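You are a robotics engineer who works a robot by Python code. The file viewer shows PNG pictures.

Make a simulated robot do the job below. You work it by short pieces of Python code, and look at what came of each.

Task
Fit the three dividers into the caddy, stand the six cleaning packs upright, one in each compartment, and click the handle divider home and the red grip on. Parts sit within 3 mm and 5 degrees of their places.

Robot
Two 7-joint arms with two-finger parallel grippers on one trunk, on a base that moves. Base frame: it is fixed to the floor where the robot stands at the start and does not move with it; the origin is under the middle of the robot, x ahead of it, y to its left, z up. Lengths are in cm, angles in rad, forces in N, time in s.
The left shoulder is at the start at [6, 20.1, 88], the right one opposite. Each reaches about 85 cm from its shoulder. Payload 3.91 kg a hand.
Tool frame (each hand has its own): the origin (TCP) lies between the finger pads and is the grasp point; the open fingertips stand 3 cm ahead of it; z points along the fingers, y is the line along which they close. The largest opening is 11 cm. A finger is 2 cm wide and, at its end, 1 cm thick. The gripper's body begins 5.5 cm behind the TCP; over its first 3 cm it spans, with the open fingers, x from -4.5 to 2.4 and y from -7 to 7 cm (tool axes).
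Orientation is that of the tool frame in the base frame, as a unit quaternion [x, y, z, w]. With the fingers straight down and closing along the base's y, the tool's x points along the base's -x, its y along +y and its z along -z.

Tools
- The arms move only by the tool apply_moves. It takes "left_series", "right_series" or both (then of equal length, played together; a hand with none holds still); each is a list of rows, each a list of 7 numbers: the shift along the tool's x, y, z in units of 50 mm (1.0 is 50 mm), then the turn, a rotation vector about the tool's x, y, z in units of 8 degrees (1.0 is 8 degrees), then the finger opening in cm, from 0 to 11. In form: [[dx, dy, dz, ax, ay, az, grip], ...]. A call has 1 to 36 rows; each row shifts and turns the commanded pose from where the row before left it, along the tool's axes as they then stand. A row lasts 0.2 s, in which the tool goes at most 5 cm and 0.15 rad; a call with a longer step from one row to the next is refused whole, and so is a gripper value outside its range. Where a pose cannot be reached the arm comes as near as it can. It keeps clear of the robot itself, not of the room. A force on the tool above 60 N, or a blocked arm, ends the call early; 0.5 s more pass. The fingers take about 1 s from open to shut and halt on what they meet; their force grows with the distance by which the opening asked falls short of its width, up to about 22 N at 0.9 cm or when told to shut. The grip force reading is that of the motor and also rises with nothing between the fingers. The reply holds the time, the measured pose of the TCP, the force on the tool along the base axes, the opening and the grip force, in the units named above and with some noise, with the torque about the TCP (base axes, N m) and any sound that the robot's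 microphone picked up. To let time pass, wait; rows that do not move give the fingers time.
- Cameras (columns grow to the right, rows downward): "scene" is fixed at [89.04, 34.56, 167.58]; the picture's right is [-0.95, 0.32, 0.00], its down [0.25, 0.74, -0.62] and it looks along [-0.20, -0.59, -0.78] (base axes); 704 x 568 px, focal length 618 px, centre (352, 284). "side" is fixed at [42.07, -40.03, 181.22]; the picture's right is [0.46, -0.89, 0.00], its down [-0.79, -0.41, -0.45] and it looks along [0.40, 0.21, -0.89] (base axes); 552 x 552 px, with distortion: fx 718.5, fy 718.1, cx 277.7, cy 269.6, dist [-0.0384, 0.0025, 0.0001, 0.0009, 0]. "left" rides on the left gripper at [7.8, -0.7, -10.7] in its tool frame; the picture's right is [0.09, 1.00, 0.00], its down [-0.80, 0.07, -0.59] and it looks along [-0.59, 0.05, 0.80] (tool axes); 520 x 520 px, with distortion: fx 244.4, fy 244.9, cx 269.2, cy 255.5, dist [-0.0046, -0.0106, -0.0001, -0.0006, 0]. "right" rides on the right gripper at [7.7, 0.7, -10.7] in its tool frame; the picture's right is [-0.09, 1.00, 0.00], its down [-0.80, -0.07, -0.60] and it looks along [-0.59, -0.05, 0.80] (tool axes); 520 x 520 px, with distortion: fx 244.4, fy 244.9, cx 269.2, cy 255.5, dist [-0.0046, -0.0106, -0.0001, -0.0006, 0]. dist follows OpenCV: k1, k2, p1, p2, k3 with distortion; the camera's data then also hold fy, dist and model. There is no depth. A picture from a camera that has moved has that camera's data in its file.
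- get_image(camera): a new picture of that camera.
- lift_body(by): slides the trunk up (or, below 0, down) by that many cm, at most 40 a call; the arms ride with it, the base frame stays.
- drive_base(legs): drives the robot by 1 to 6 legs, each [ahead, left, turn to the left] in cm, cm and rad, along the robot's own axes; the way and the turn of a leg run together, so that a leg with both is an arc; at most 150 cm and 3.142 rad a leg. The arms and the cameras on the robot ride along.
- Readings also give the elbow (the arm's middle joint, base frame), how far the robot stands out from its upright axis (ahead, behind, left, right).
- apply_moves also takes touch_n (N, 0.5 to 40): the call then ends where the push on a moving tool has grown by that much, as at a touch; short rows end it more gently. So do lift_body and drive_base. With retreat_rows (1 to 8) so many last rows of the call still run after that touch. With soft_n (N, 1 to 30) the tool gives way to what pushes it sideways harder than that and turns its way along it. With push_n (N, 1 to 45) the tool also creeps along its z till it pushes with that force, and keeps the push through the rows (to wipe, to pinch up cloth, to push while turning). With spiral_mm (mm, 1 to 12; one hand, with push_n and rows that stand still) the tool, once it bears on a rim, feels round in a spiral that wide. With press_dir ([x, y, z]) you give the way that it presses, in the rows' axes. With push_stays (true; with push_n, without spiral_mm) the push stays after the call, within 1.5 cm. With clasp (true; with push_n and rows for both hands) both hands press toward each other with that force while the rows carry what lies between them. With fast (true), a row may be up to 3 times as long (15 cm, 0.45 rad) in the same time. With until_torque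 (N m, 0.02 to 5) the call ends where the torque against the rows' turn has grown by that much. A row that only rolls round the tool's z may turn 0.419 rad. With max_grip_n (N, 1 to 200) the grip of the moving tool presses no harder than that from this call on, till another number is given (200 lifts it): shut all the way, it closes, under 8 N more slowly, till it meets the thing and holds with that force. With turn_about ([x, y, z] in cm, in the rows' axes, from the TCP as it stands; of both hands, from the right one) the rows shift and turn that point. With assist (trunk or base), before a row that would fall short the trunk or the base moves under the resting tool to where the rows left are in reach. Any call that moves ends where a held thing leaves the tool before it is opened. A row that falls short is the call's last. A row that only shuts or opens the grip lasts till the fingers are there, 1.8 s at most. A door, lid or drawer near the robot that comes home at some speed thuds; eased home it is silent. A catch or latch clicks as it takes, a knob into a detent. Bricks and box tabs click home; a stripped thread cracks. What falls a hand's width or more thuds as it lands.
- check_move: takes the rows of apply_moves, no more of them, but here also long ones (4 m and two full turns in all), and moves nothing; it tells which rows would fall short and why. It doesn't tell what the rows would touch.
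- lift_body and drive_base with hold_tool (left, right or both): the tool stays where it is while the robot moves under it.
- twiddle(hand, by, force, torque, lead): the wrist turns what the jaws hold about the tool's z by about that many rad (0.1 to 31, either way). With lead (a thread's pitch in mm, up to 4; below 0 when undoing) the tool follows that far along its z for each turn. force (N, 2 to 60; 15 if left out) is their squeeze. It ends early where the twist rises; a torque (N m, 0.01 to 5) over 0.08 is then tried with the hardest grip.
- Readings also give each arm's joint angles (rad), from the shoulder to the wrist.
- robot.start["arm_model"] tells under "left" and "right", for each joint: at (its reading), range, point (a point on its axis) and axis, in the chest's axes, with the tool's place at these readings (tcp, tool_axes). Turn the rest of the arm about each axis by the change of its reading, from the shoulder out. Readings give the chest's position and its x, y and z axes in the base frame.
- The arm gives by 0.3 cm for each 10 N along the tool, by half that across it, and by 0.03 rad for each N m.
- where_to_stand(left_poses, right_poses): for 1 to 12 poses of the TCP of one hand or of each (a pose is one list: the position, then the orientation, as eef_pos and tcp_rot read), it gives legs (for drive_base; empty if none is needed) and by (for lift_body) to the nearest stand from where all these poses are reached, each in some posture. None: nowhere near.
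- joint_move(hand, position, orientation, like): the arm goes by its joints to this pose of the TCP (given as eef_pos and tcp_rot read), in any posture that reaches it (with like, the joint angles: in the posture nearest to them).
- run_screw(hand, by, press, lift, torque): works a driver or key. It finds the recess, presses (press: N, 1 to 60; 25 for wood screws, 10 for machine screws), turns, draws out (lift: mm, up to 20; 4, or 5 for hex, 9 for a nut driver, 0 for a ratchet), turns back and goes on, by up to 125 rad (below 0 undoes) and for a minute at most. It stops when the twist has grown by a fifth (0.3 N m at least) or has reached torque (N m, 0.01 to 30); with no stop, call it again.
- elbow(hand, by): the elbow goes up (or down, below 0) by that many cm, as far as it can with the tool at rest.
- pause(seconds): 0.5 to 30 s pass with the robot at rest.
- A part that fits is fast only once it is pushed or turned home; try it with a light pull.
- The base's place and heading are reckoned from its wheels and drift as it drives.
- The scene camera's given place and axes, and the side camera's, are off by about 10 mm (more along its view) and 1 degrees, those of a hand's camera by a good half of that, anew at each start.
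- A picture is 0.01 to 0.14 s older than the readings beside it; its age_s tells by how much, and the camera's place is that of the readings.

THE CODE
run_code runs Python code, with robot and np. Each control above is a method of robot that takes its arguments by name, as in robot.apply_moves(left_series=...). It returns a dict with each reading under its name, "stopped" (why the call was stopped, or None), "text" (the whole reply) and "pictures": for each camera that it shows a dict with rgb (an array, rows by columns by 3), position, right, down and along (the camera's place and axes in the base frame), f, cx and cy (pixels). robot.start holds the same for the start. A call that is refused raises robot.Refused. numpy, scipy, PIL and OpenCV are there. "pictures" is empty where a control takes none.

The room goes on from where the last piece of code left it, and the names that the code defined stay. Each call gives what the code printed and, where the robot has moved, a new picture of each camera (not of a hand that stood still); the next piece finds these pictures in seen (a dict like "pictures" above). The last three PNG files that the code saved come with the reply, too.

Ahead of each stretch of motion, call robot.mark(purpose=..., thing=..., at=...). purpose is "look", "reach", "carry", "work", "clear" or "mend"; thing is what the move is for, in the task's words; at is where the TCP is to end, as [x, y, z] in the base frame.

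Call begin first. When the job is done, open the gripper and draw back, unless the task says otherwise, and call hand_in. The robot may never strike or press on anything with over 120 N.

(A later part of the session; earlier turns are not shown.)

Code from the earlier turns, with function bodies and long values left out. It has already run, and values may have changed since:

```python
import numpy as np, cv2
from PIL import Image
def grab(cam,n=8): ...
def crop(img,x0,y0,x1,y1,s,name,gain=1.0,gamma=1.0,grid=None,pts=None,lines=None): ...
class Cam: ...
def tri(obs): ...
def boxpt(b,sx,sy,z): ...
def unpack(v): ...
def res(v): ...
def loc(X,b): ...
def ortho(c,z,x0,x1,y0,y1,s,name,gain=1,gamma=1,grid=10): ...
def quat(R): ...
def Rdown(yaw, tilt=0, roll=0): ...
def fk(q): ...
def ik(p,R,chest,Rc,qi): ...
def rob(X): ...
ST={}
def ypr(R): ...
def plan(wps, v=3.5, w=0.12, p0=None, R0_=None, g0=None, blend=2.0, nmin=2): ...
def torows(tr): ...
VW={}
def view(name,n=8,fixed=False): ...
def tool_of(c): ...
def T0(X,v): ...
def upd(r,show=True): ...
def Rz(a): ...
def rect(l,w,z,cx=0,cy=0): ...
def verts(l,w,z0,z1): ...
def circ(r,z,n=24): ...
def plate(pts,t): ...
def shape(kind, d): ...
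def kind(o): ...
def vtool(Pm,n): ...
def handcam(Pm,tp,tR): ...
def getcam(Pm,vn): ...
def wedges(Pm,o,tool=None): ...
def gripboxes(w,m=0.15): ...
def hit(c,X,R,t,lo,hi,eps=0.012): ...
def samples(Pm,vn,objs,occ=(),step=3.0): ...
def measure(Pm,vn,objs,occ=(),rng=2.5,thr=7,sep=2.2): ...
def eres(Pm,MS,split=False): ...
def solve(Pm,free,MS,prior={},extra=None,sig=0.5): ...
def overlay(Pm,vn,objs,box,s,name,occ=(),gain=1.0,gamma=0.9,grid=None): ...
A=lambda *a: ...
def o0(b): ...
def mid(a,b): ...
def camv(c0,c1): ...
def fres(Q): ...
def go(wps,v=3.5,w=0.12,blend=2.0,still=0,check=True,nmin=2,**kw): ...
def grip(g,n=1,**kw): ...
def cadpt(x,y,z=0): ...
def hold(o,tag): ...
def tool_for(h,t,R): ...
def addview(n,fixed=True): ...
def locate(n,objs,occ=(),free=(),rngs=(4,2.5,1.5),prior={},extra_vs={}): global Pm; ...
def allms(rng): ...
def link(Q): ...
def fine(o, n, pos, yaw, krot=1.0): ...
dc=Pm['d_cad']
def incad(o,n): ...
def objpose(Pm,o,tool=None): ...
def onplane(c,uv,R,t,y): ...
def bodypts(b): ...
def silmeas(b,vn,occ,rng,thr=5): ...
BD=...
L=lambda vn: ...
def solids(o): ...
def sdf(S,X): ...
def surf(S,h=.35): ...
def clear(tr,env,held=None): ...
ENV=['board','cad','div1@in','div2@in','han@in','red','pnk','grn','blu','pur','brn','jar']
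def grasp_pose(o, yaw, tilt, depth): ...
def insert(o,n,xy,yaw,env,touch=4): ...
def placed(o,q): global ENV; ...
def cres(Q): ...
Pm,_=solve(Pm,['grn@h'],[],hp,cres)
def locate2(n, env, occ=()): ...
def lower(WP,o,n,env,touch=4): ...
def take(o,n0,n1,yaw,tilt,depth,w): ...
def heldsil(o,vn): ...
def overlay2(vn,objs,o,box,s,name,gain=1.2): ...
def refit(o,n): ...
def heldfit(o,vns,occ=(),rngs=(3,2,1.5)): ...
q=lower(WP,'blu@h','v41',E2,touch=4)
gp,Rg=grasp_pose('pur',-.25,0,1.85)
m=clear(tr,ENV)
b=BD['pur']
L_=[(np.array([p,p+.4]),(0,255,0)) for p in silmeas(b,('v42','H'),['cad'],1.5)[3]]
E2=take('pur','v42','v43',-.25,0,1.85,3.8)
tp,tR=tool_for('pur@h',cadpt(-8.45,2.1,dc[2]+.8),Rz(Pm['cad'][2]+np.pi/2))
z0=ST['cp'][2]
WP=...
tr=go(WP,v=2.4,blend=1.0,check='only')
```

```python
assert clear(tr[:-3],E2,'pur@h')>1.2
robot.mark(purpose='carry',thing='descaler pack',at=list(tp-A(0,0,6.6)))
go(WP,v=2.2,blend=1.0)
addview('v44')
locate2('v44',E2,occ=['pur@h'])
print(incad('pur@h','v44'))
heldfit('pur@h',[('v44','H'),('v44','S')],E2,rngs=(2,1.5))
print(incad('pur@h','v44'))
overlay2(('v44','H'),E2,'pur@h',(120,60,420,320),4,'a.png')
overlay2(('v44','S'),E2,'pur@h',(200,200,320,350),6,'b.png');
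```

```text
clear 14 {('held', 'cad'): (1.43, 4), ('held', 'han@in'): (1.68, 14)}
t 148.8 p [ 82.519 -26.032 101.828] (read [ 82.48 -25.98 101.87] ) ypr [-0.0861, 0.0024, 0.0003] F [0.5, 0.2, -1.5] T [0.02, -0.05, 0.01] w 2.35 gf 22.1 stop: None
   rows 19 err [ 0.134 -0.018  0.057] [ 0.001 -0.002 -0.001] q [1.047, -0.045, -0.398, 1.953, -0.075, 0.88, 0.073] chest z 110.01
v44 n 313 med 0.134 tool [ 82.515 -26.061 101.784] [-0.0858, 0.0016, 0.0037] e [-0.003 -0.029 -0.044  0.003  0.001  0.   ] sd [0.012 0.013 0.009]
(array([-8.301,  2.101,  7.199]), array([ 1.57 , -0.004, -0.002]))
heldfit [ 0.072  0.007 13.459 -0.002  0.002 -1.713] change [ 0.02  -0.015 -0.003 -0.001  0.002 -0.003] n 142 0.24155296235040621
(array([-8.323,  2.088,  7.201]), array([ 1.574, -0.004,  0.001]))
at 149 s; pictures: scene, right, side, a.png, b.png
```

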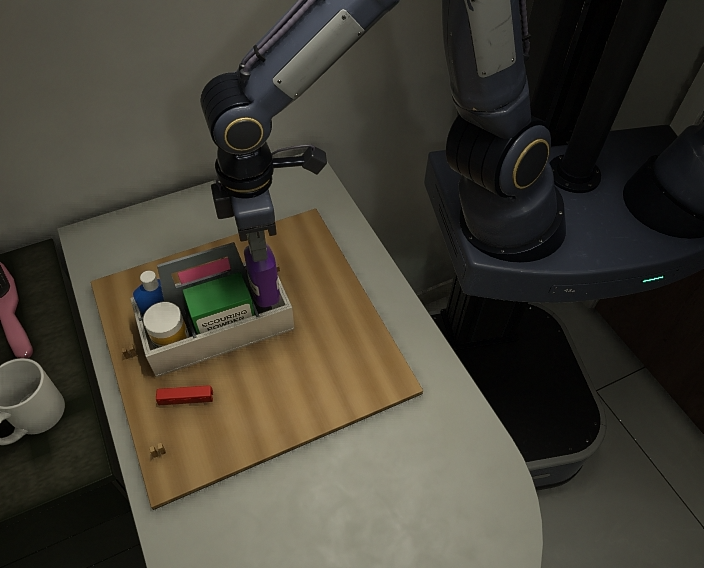

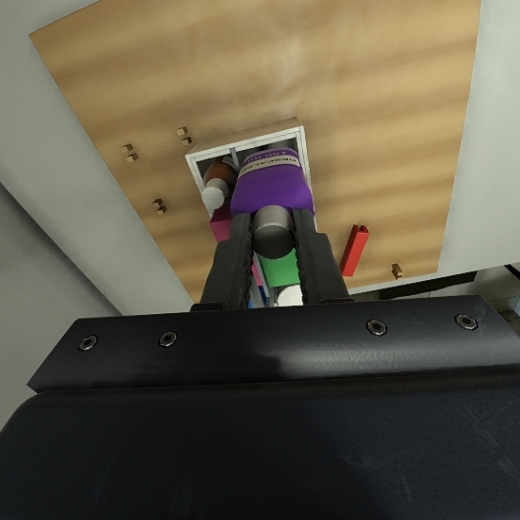

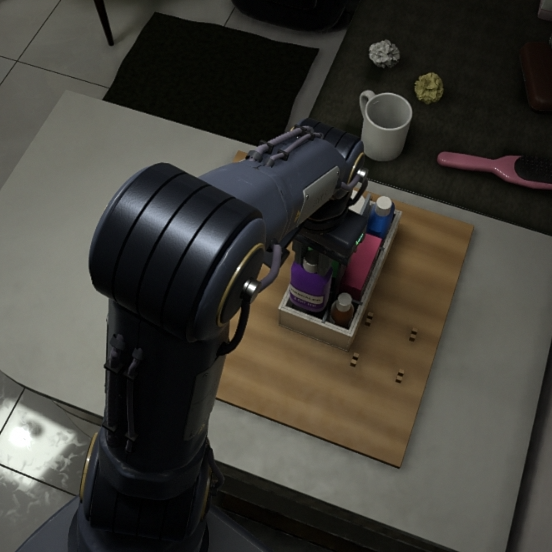

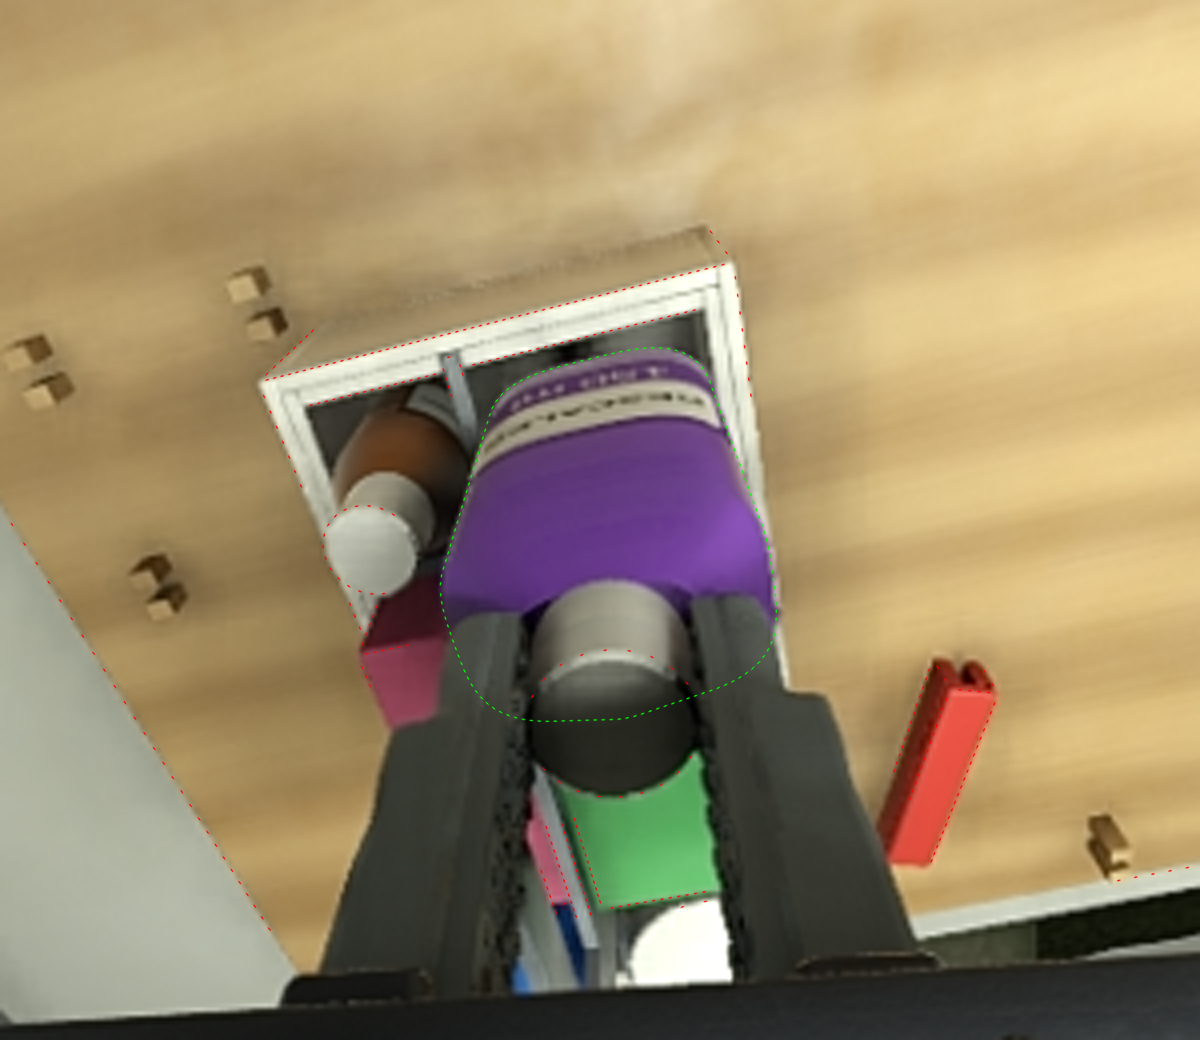

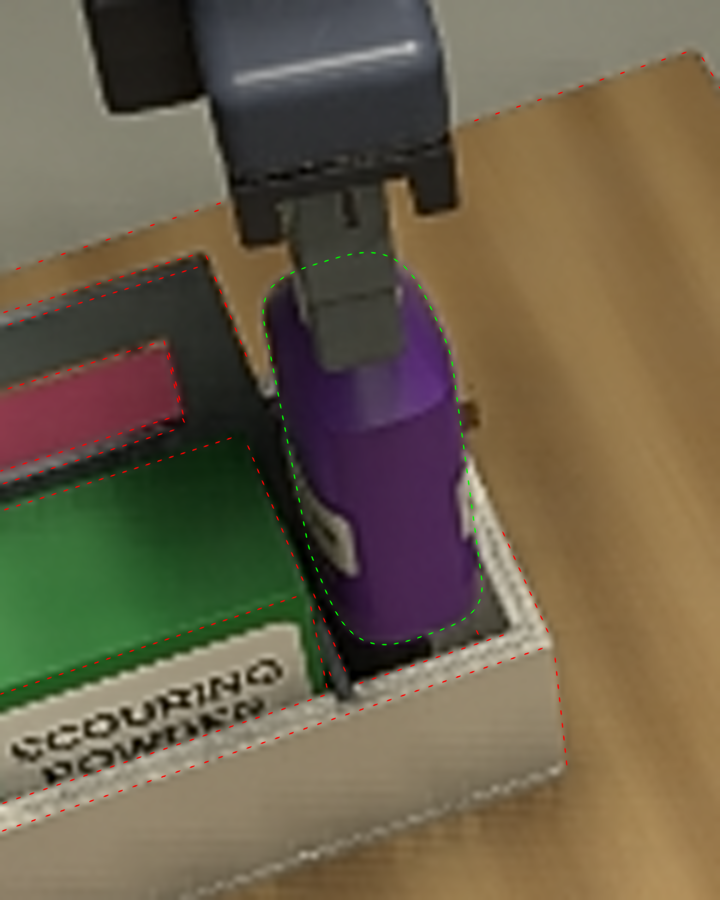

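```python
WP=insert('pur@h','v44',(-8.38,2.0),np.pi/2,E2)
q=lower(WP,'pur@h','v45',E2,touch=4)
overlay2(('v45','H'),E2,'pur@h',(120,60,420,320),4,'a.png');
crop(VW['v31'].img,40,230,150,310,10,'b.png',1.4,.8);
```

```text
17 every row is in reach
clear 16 {('held', 'cad'): (0.01, 16), ('held', 'div1@in'): (0.4, 16), ('held', 'han@in'): (0.16, 3), ('held', 'pnk@in'): (1.23, 16), ('held', 'grn@in'): (0.94, 1), ('held', 'brn@in'): (0.79, 16), ('fing', 'han@in'): (1.53, 16), ('fing', 'brn@in'): (1.7, 16), ('fing', 'grn@in'): (1.69, 16)}
t 152.9 p [ 82.28  -26.122  95.305] (read [ 82.41 -25.98  95.29] ) ypr [-0.0857, 0.0044, -0.0007] F [-0.1, 0.0, 0.5] T [-0.03, -0.06, 0.01] w 2.35 gf 22.2 stop: stopped in row 18 (right hand): the force on the tool changed by as much as was asked; the commanded pose now lies on the row's line, as far along as the tool got
   > stopped in row 18 (right hand): the force on the tool changed by as much as was asked; the commanded pose now lies on the row's line, as far along as the tool got
   rows 19 err [-0.052 -0.016  0.267] [-0.    -0.004 -0.   ] q [1.075, 0.115, -0.424, 2.019, 0.031, 0.663, -0.024] chest z 110.01
v45 n 218 med 0.135 tool [ 82.34  -26.103  95.221] [-0.0859, 0.0016, 0.0022] e [ 0.06   0.018 -0.083  0.003  0.003 -0.   ] sd [0.008 0.01  0.01 ]
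(array([-8.503,  2.035,  0.639]), array([ 1.574, -0.002,  0.001]))
at 153 s; pictures: scene, right, side, a.png, b.png
```

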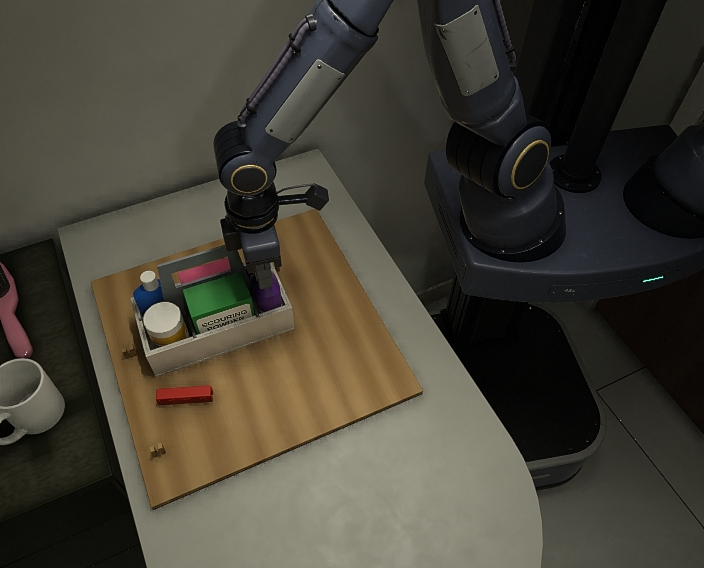

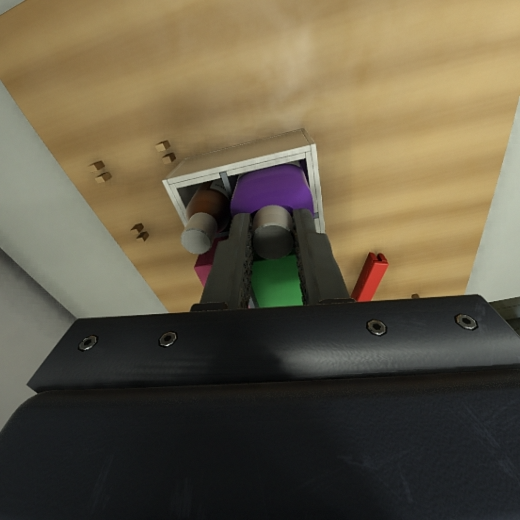

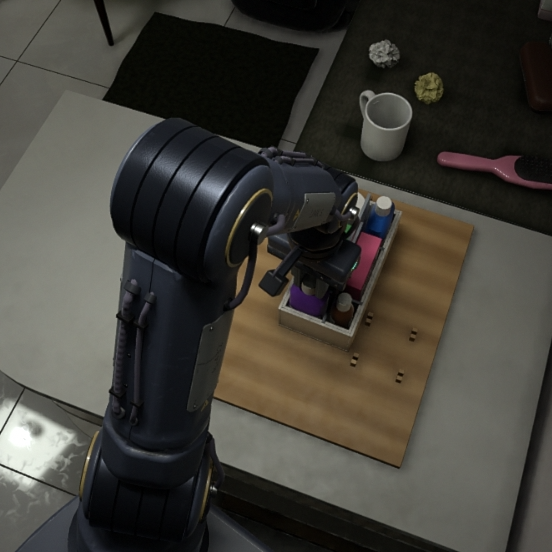

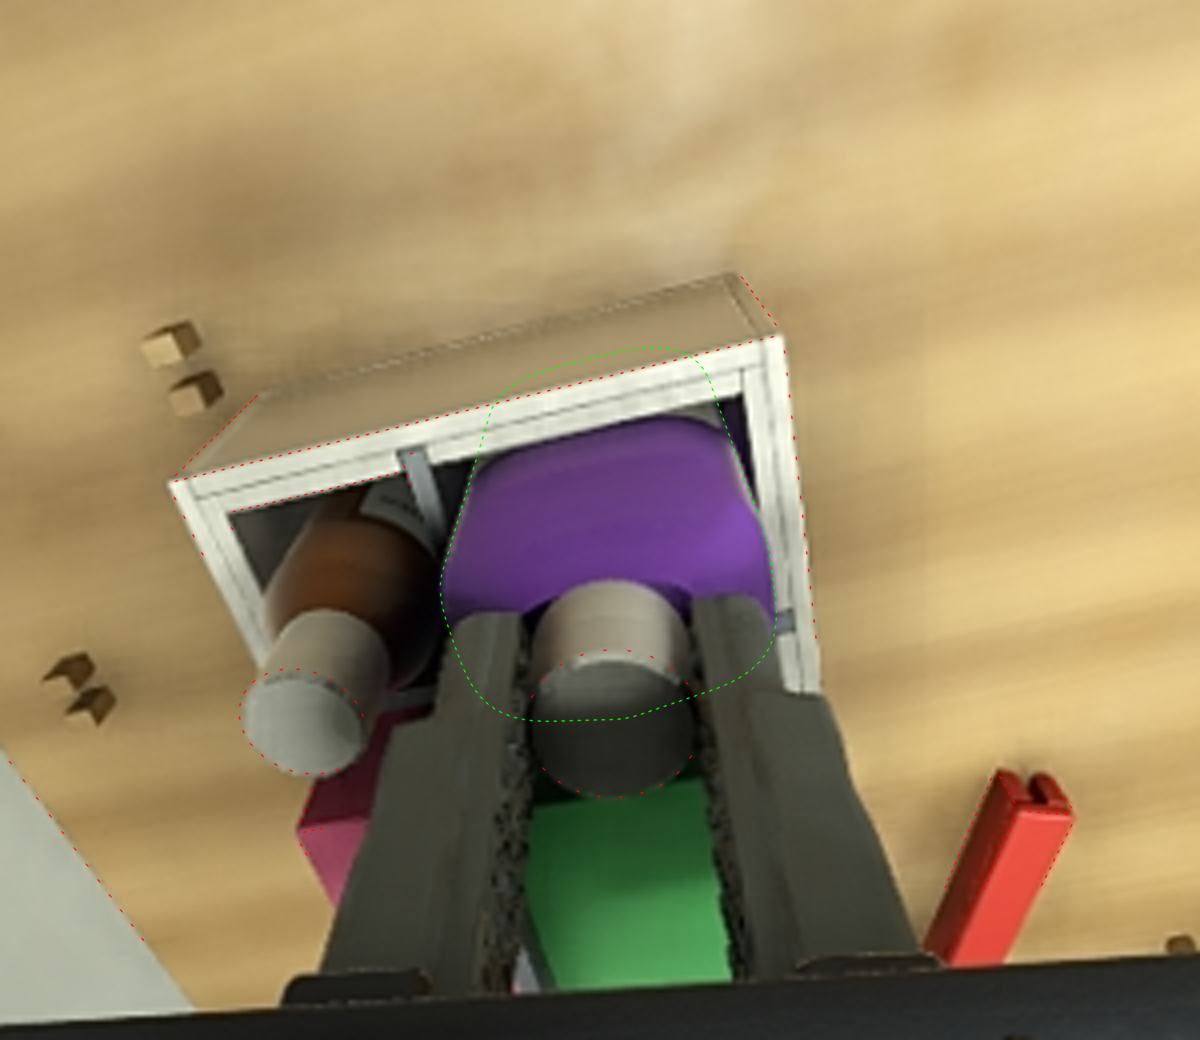

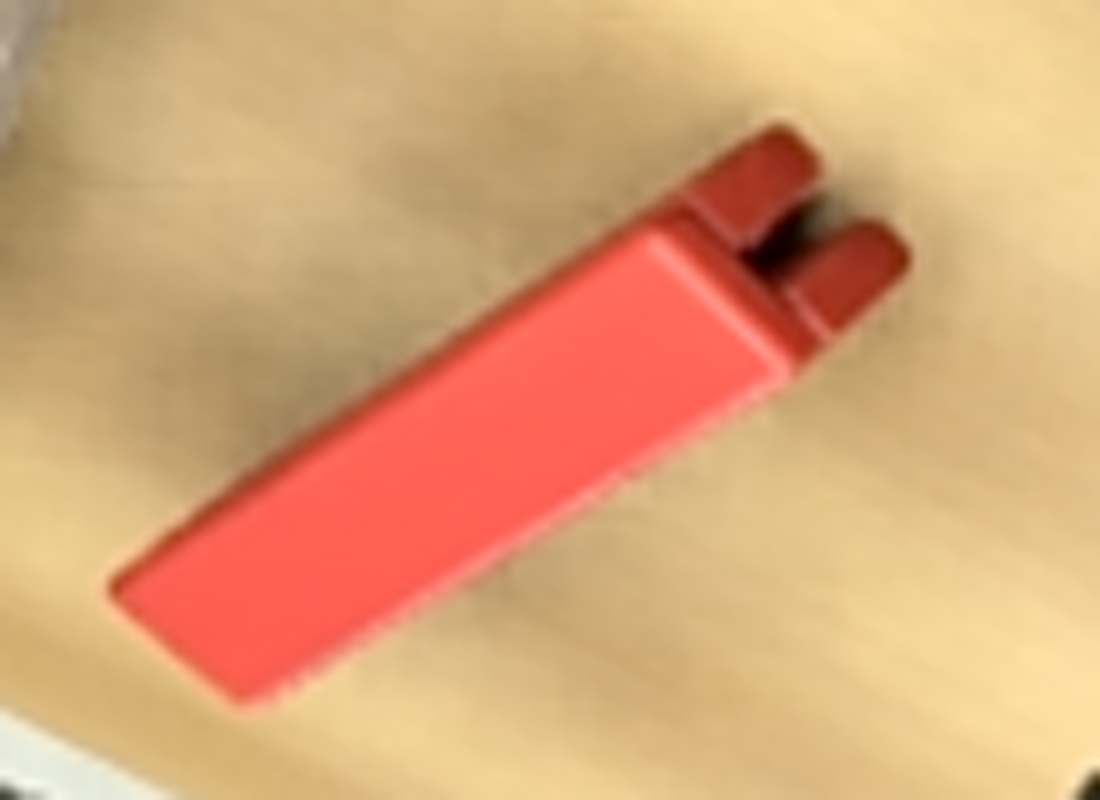

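```python
placed('pur',q)
Rg=Rdown(Pm['cad'][2]); gp=cadpt(0,-1.09,16.2)
WP=[(ST['cp']+A(-.2,0,5.5),ST['cR'],3.5),(gp+A(-5,1.5,6.8),Rg,2.6),(gp+A(0,0,6.2),Rg,2.4),(gp,Rg,2.0)]
ST['g']=3.5; tr=go(WP,v=2.2,blend=.9,check='only'); m=clear(tr,ENV)
assert m>.3
robot.mark(purpose='clear',thing='descaler pack',at=list(WP[0][0]))
grip(3.5)
robot.mark(purpose='reach',thing='handle divider',at=list(gp))
go(WP,v=2.2,blend=.9)
addview('v46'); E2=[o for o in ENV if o!='han@in']; locate2('v46',E2,occ=['han@in'])
Pm['han@in']=np.r_[Pm['han@in'],0]
p,R=locate('v46',ENV,free=['han@in'],rngs=(4,2,1.5),extra_vs={('v46','S'):(['han@in'],E2[1:])})
print(incad('han@in','v46')); Ro,to=objpose(Pm,'han@in'); print('handle in tool',R.T@(to+Ro@A(0,0,15.3)-p))
overlay(Pm,('v46','H'),ENV,(100,0,450,320),3.5,'a.png');
```

```text
13 every row is in reach
clear 13 {('fing', 'han@in'): (0.79, 13), ('fing', 'grn@in'): (1.78, 1), ('fing', 'brn@in'): (1.2, 1), ('fing', 'pur@in'): (0.47, 2)}
t 153.8 p [ 82.265 -26.102  95.306] (read [ 82.4  -25.96  95.3 ] ) ypr [-0.0857, 0.0031, -0.0018] F [-0.8, -0.2, 0.4] T [-0.01, 0.02, 0.02] w 3.52 gf 0.1 stop: None
   > right_mean force: [0.13, -0.13, 0.02]
t 156.9 p [ 91.023 -28.746  97.347] (read [ 91.03 -28.82  97.38] ) ypr [0.0542, 0.0036, 0.0011] F [-0.3, 0.0, -0.8] T [0.03, -0.01, -0.02] w 1.93 gf 0.0 stop: None
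   rows 13 err [ 0.073 -0.013  0.023] [ 0.001 -0.003  0.001] q [1.141, 0.272, -0.466, 1.665, 0.161, 0.88, -0.309] chest z 110.01
v46 n 451 med 0.31 tool [ 91.069 -28.733  97.316] [0.0536, 0.0013, 0.0016] e [ 0.046  0.012 -0.031  0.     0.002 -0.001] sd [0.007 0.006 0.008]
v46 n 550 med 0.277 tool [ 91.069 -28.733  97.315] [0.0538, 0.0014, 0.0016] e [ 0.046  0.013 -0.032  0.     0.002 -0.   ] sd [0.006 0.006 0.008]
   han@in [ 90.937 -28.693   0.047   0.787  -0.   ] [0.013 0.023 0.002 0.036 0.001]
(array([-0.011, -1.05 ,  0.787]), array([-0.006,  0.   , -0.   ]))
handle in tool [0.13  0.047 0.104]
at 157 s; pictures: scene, right, side, a.png
```

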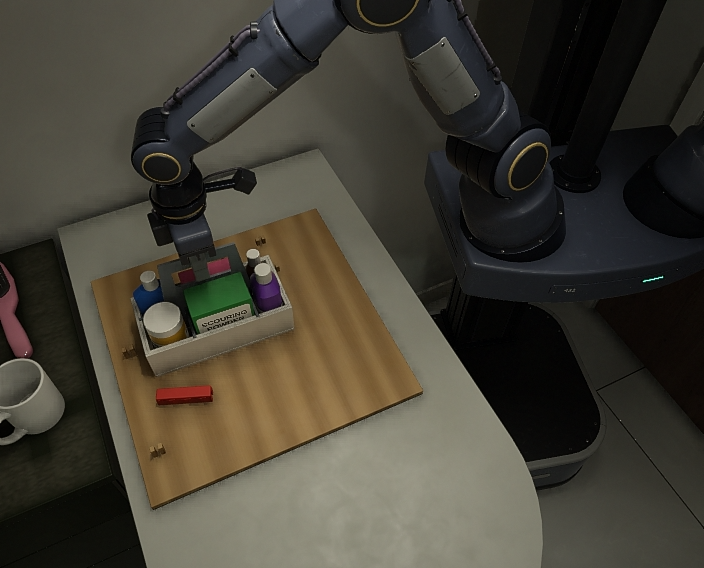

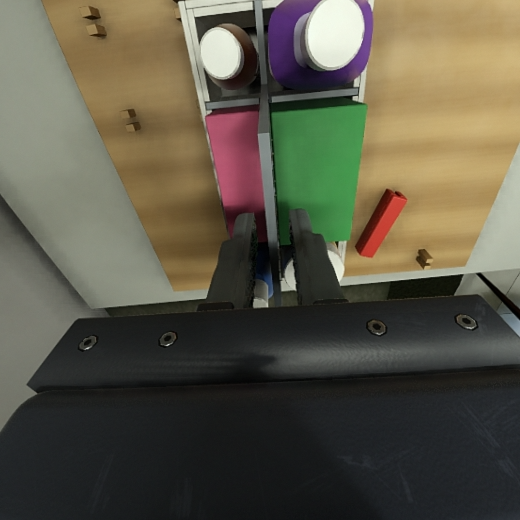

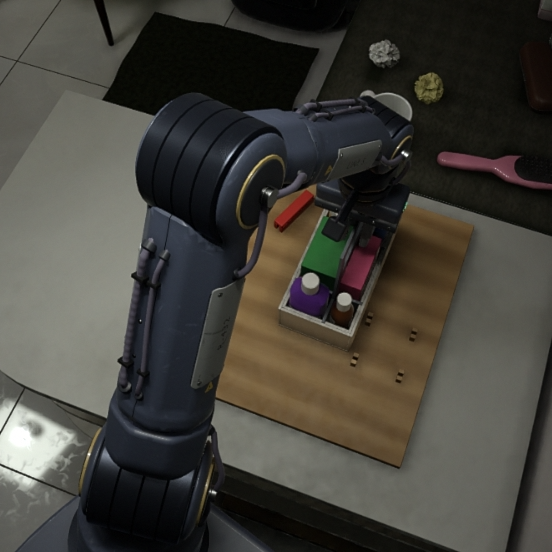

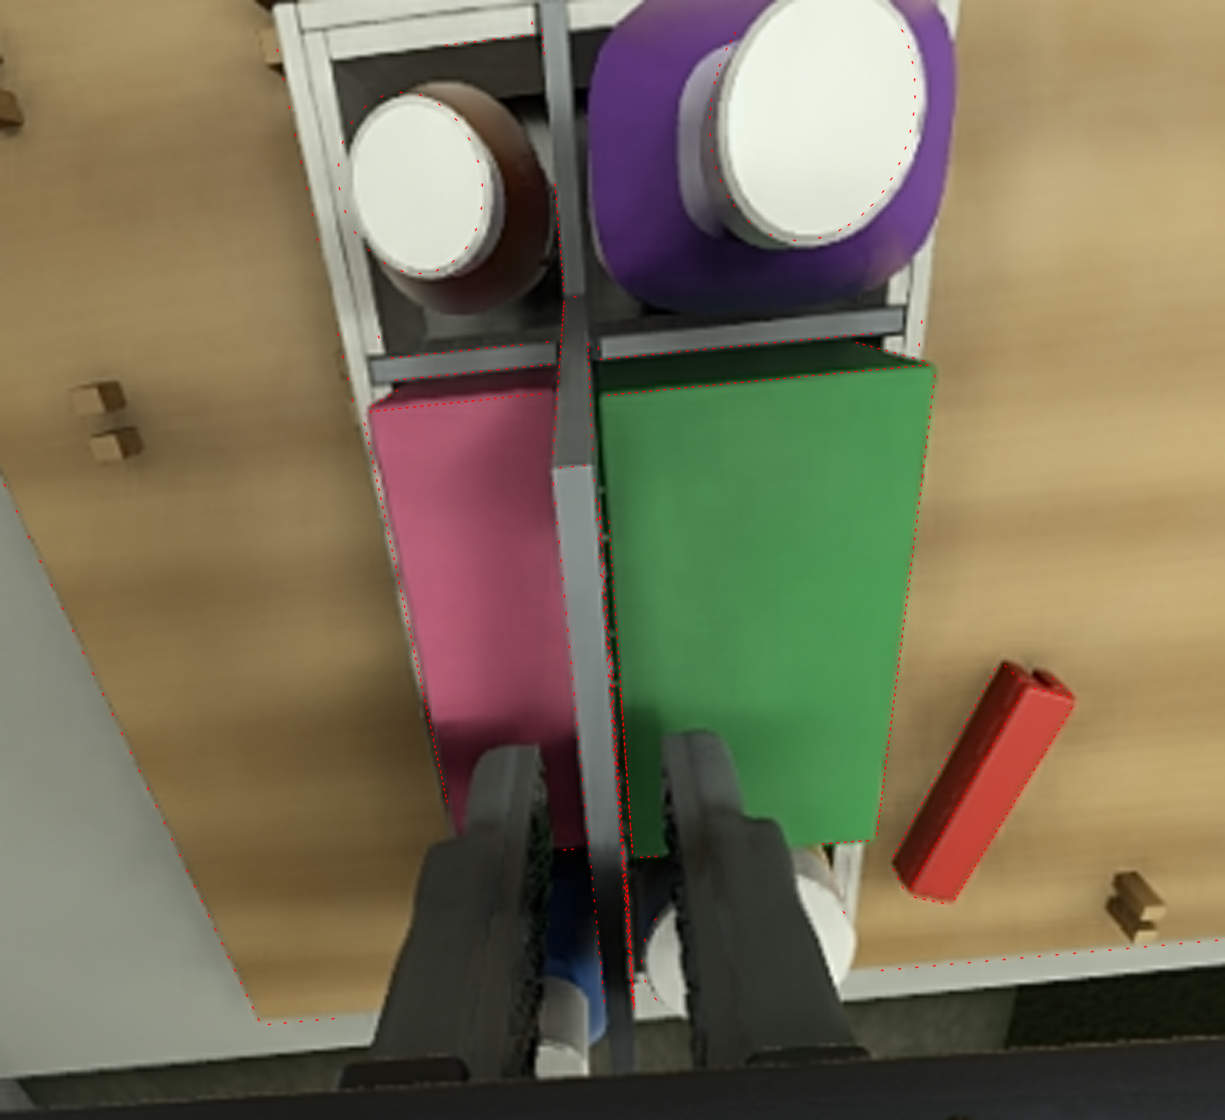

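```python
robot.mark(purpose='work',thing='handle divider',at=list(gp-A(0,0,.2)))
grip(0,n=2)
addview('v47'); pA,_=locate2('v47',E2,occ=['han@in'])
r=go([(gp-A(0,0,.9),Rg,0)],v=.1,touch_n=28,still=2)
print(r['text'])
addview('v48'); pB,_=locate2('v48',E2,occ=['han@in']); print('sank',pA-pB)
if r['stopped']: ST['cp']=np.r_[gp[:2],pB[2]]; ST['cR']=Rg
a=crop(VW['v47'].img,200,0,340,160,4,None); b=crop(VW['v48'].img,200,0,340,160,4,None); Image.fromarray(np.hstack([a,b])).save('a.png')
```

```text
t 157.9 p [ 90.999 -28.73   97.367] (read [ 91.01 -28.8   97.4 ] ) ypr [0.0538, 0.0023, 0.0001] F [-0.3, 0.3, 0.4] T [-0.01, 0.03, -0.02] w 0.34 gf 22.0 stop: None
   > right_mean force: [-0.13, -0.01, 0.02]
v47 n 461 med 0.276 tool [ 91.059 -28.79   97.334] [0.0533, -0.0004, 0.0031] e [ 0.06  -0.059 -0.034  0.003  0.003 -0.   ] sd [0.007 0.006 0.008]
t 160.9 p [ 90.875 -28.64   97.208] (read [ 91.1  -28.82  97.37] ) ypr [0.0546, 0.0037, 0.0004] F [-0.5, 0.3, 19.1] T [-0.02, 0.08, -0.05] w 0.34 gf 22.1 stop: None
   > right_mean force: [-1.0, 0.22, 19.0]
   > heard: snap
   rows 14 err [-0.075  0.092  0.785] [ 0.001 -0.004  0.001] q [1.141, 0.279, -0.466, 1.662, 0.164, 0.876, -0.309] chest z 109.98
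clock: 160.9
left_eef_pos: [30.62, 18.64, 133.63]
left_tcp_rot: [-0.643, 0.766, 0.001, 0.0]
left_ft_force: [-0.4, -1.2, -0.2]
left_mean force: [0.0, 0.02, 0.1]
left_torque: [-0.01, 0.02, -0.01]
left_grip_width: 10.97
left_gripper_force: 0.1
left_joint angles: [-0.77, 0.583, -0.241, 0.744, -0.182, 2.011, 0.492]
left_elbow: [13.08, -3.82, 140.91]
right_eef_pos: [91.1, -28.82, 97.37]
right_tcp_rot: [-0.027, 1.0, 0.001, 0.002]
right_ft_force: [-0.5, 0.3, 19.1]
right_mean force: [-1.0, 0.22, 19.0]
right_torque: [-0.02, 0.08, -0.05]
right_grip_width: 0.34
right_gripper_force: 22.1
right_joint angles: [1.141, 0.279, -0.466, 1.662, 0.164, 0.876, -0.309]
right_elbow: [67.42, -22.75, 137.74]
right joints allow a turn about the tool's z of: [4.014, -2.967]
trunk travel left (down, up): [-54.4, 4.6]
robot x, y, heading: [27.21, -25.65, 1.396]
stands out: [49.6, 28.7, 29.9, 68.1]
chest position: [27.37, -25.69, 109.98]
chest axes: [[0.1716, 0.9852, -0.0009], [-0.9852, 0.1716, -0.0001], [0.0001, 0.0009, 1.0]]
heard: snap
v48 n 445 med 0.248 tool [ 91.059 -28.793  97.189] [0.0532, 0.006, 0.0035] e [ 0.184 -0.154 -0.019  0.003 -0.002 -0.001] sd [0.007 0.006 0.008]
sank [0.    0.004 0.145]
at 161 s; pictures: scene, right, side, a.png
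```

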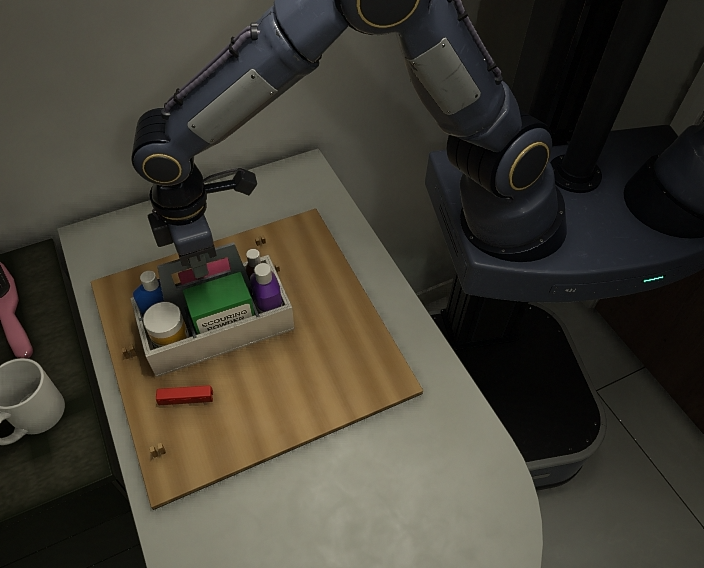

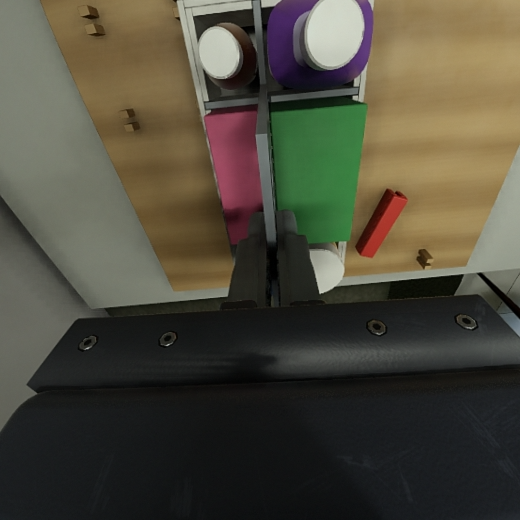

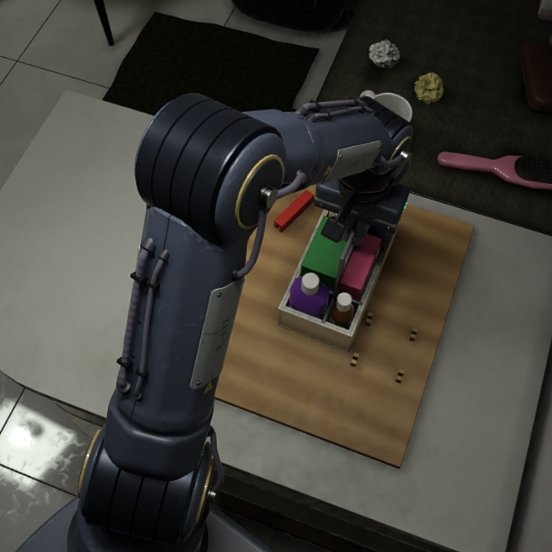

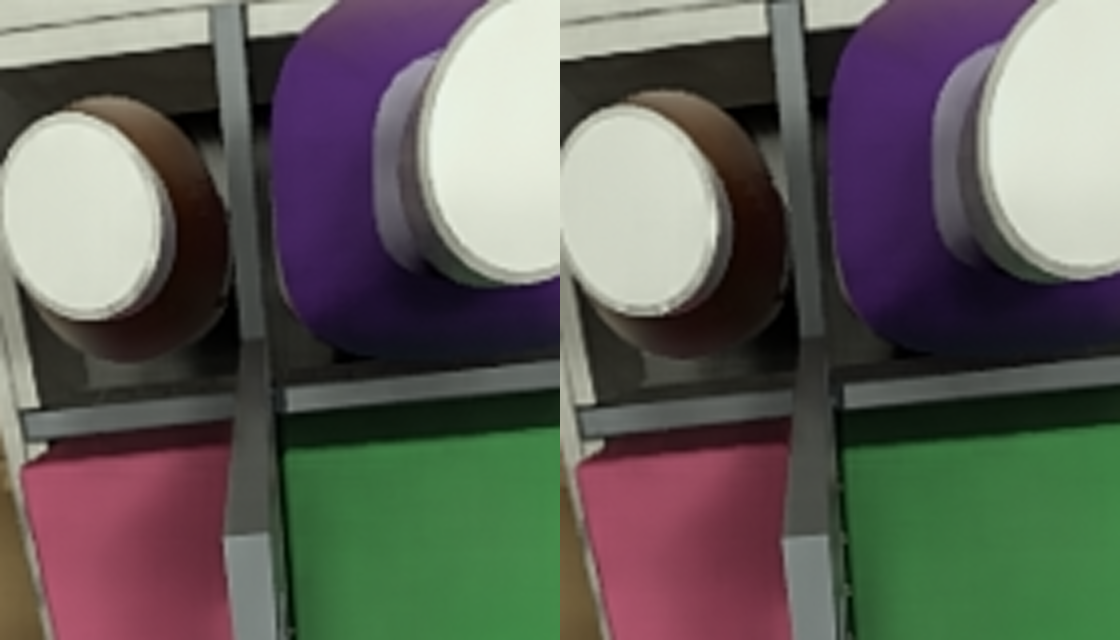

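```python
r=go([(gp+A(0,0,.04),Rg,0)],v=.2,still=3)
addview('v49'); pC,_=locate2('v49',E2,occ=['han@in']); print('rose',pC-pB)
```

```text
t 163.4 p [ 90.875 -28.628  97.208] (read [ 91.1  -28.82  97.37] ) ypr [0.0549, 0.0037, 0.0003] F [0.6, -0.9, -2.5] T [0.0, -0.14, -0.07] w 0.34 gf 22.0 stop: None
   > right_mean force: [-0.26, -0.59, -0.22]
   rows 10 err [-0.075  0.104 -0.155] [ 0.001 -0.004  0.002] q [1.138, 0.272, -0.468, 1.67, 0.161, 0.874, -0.305] chest z 110.05
v49 n 446 med 0.249 tool [ 91.059 -28.79   97.193] [0.0535, 0.0059, 0.0034] e [ 0.184 -0.162 -0.016  0.003 -0.002 -0.001] sd [0.007 0.006 0.008]
rose [-0.     0.003  0.004]
at 163 s; pictures: scene, side
```

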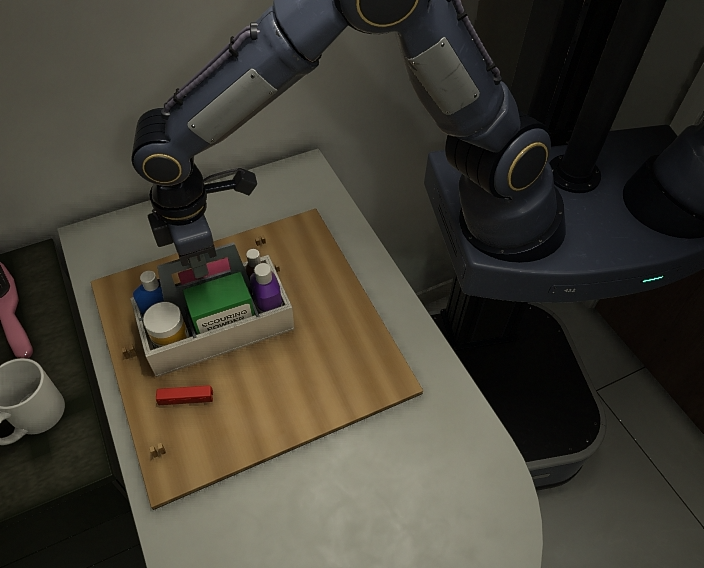

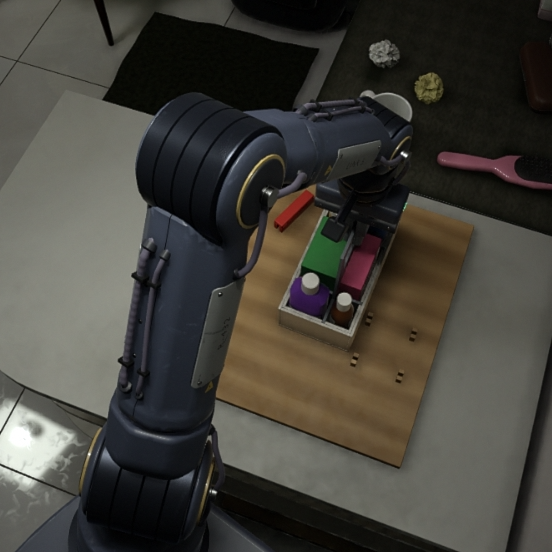

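```python
r=go([(gp+A(0,0,.13),Rg,0)],v=.2,still=4)
addview('v50'); pC,_=locate2('v50',E2,occ=['han@in']); print('rose',pC-pB)
```

```text
t 165.6 p [ 91.009 -28.799  97.474] (read [ 91.07 -28.71  97.54] ) ypr [0.0532, 0.0033, 0.0016] F [1.7, 0.1, 0.3] T [0.01, -0.08, -0.01] w 0.34 gf 22.3 stop: None
   > right_mean force: [-0.13, 0.13, -0.77]
   > heard: pop
   rows 7 err [ 0.059 -0.067  0.021] [ 0.002 -0.003  0.   ] q [1.138, 0.269, -0.468, 1.669, 0.161, 0.881, -0.307] chest z 110.06
v50 n 472 med 0.314 tool [ 91.041 -28.721  97.428] [0.0531, 0.0027, 0.0015] e [ 0.032  0.078 -0.047 -0.     0.001 -0.   ] sd [0.006 0.006 0.008]
rose [-0.018  0.072  0.239]
at 166 s; pictures: scene, side
```

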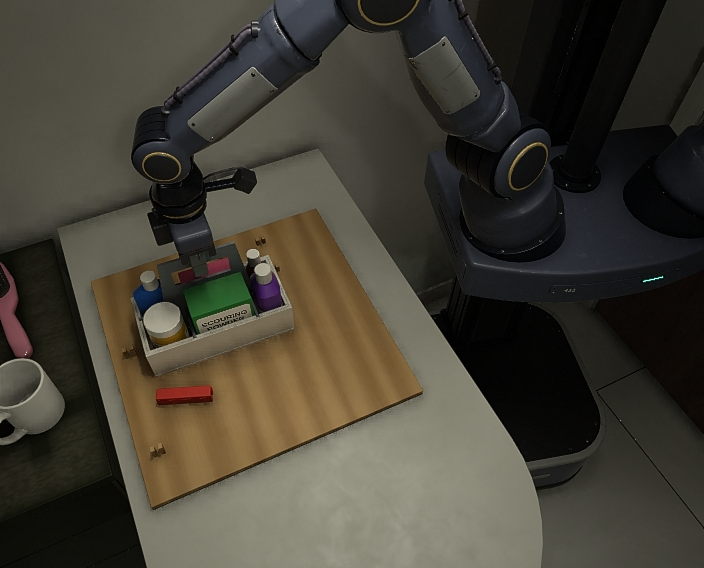

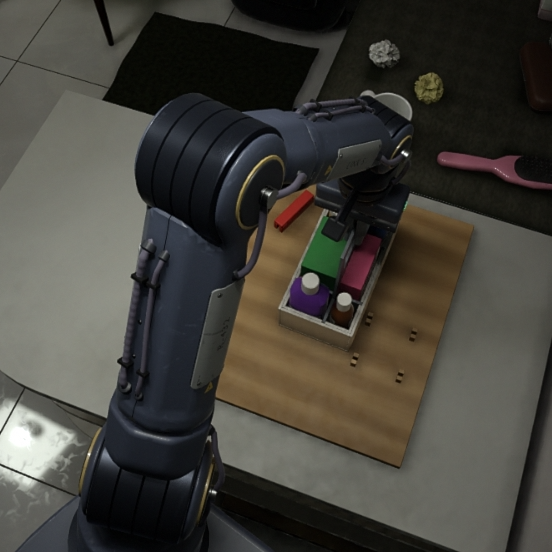

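```python
robot.mark(purpose='mend',thing='handle divider',at=list(gp-A(0,0,.15)))
r=go([(gp+A(0,0,2.0),Rg,0)],v=.45,touch_n=6)
assert not r['stopped']
r=go([(gp+A(0,0,.15),Rg,0)],v=.45,touch_n=6)
assert not r['stopped']
robot.mark(purpose='work',thing='handle divider',at=list(gp-A(0,0,.15)))
r=go([(gp-A(0,0,1.25),Rg,0)],v=.12,touch_n=34,still=3)
addview('v51'); pB,_=locate2('v51',E2,occ=['han@in']); print('sank',pA-pB)
if r['stopped']: ST['cp']=np.r_[gp[:2],pB[2]]; ST['cR']=Rg
a=crop(VW['v48'].img,200,0,340,160,4,None); b=crop(VW['v51'].img,200,0,340,160,4,None); Image.fromarray(np.hstack([a,b])).save('a.png')
```

```text
t 167.3 p [ 90.872 -28.621  99.371] (read [ 91.1  -28.77  99.37] ) ypr [0.0545, 0.0053, -0.0006] F [0.3, 0.3, 0.2] T [0.02, -0.07, -0.01] w 0.34 gf 22.2 stop: None
   rows 7 err [-0.078  0.112  0.048] [-0.    -0.005  0.001] q [1.122, 0.23, -0.476, 1.653, 0.133, 0.93, -0.286] chest z 110.06
t 169.0 p [ 90.993 -28.722  97.642] (read [ 91.05 -28.71  97.6 ] ) ypr [0.0541, 0.0053, -0.0004] F [0.9, -0.6, -1.8] T [0.0, -0.05, -0.02] w 0.34 gf 22.1 stop: None
   rows 7 err [0.043 0.011 0.168] [-0.    -0.005  0.001] q [1.134, 0.267, -0.471, 1.667, 0.157, 0.883, -0.304] chest z 110.06
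t 172.6 p [ 90.988 -28.793  96.967] (read [ 91.04 -28.69  97.14] ) ypr [0.0539, 0.0088, 0.0013] F [-2.1, -0.4, 20.5] T [-0.03, 0.0, 0.02] w 0.34 gf 21.9 stop: None
   > right_mean force: [-1.31, 0.15, 21.8]
   > heard: snap
   rows 17 err [ 0.038 -0.061  0.894] [ 0.002 -0.009  0.001] q [1.141, 0.284, -0.468, 1.667, 0.171, 0.864, -0.314] chest z 110.02
v51 n 471 med 0.342 tool [ 91.074 -28.695  96.901] [0.0537, 0.0085, 0.0008] e [ 0.086  0.098 -0.066 -0.001  0.    -0.   ] sd [0.006 0.006 0.008]
sank [-0.015 -0.095  0.433]
at 173 s; pictures: scene, right, side, a.png
```

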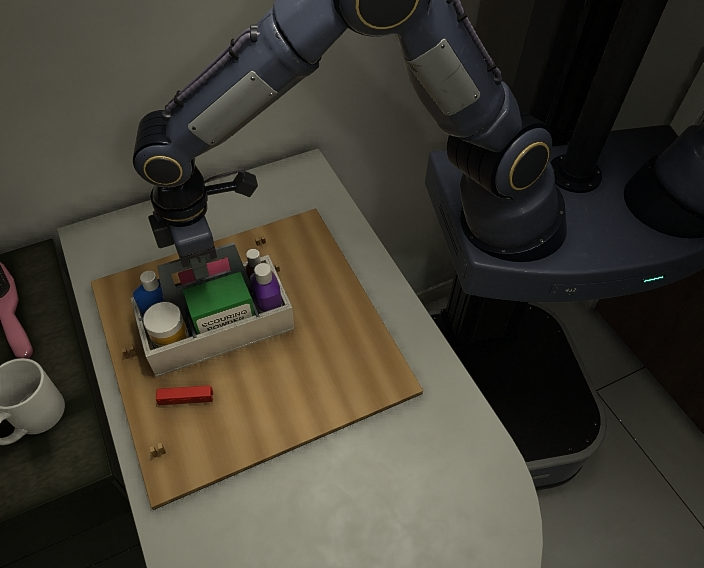

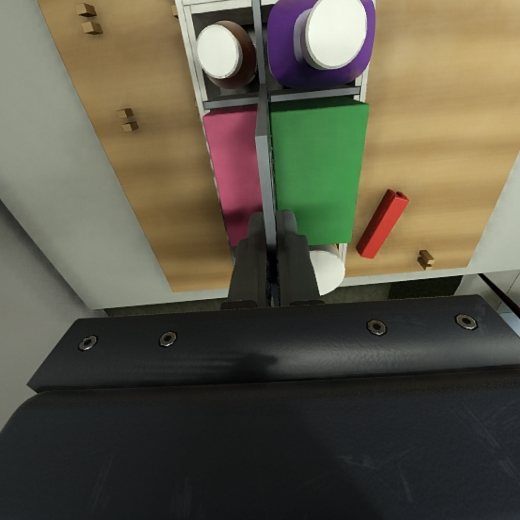

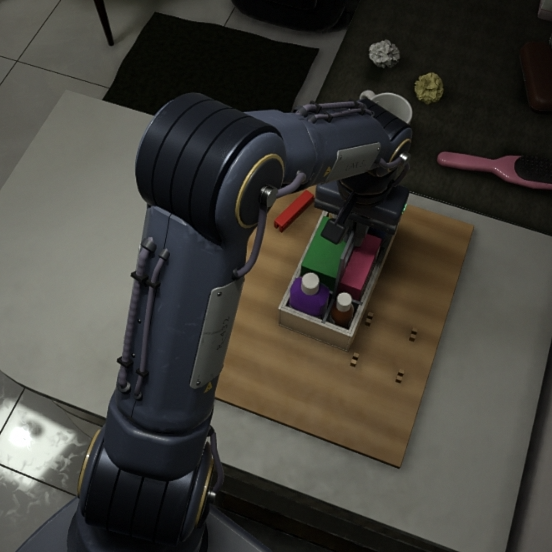

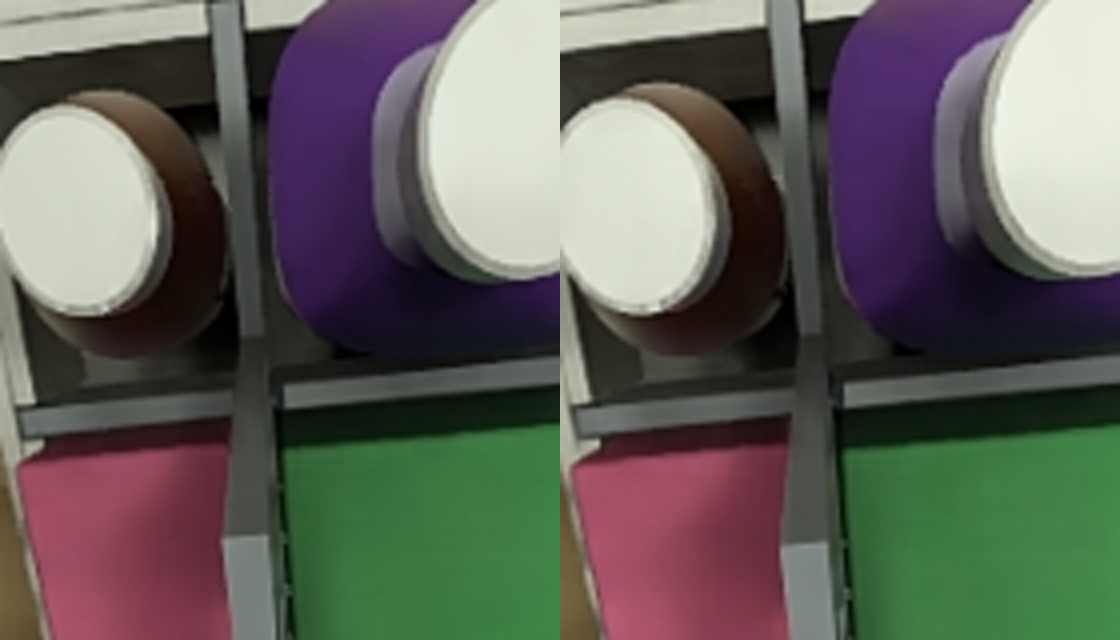

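```python
r=go([(np.r_[gp[:2],pB[2]+.32],Rg,0)],v=.2,still=5)
addview('v52'); pC,_=locate2('v52',E2,occ=['han@in']); print('rose',pC-pB)
```

```text
t 175.3 p [ 90.99  -28.786  96.974] (read [ 91.04 -28.68  97.14] ) ypr [0.0542, 0.007, 0.0009] F [-1.0, -1.6, -7.2] T [0.01, -0.22, -0.03] w 0.34 gf 21.7 stop: None
   > right_mean force: [-0.48, -1.09, -7.11]
   rows 13 err [ 0.04  -0.054 -0.247] [ 0.001 -0.007  0.001] q [1.138, 0.278, -0.469, 1.674, 0.166, 0.864, -0.311] chest z 110.09
v52 n 473 med 0.366 tool [ 91.08  -28.695  96.907] [0.0539, 0.0062, 0.0005] e [ 0.09   0.091 -0.067 -0.     0.001 -0.   ] sd [0.006 0.006 0.008]
rose [0.006 0.    0.006]
at 175 s; pictures: scene, side
```

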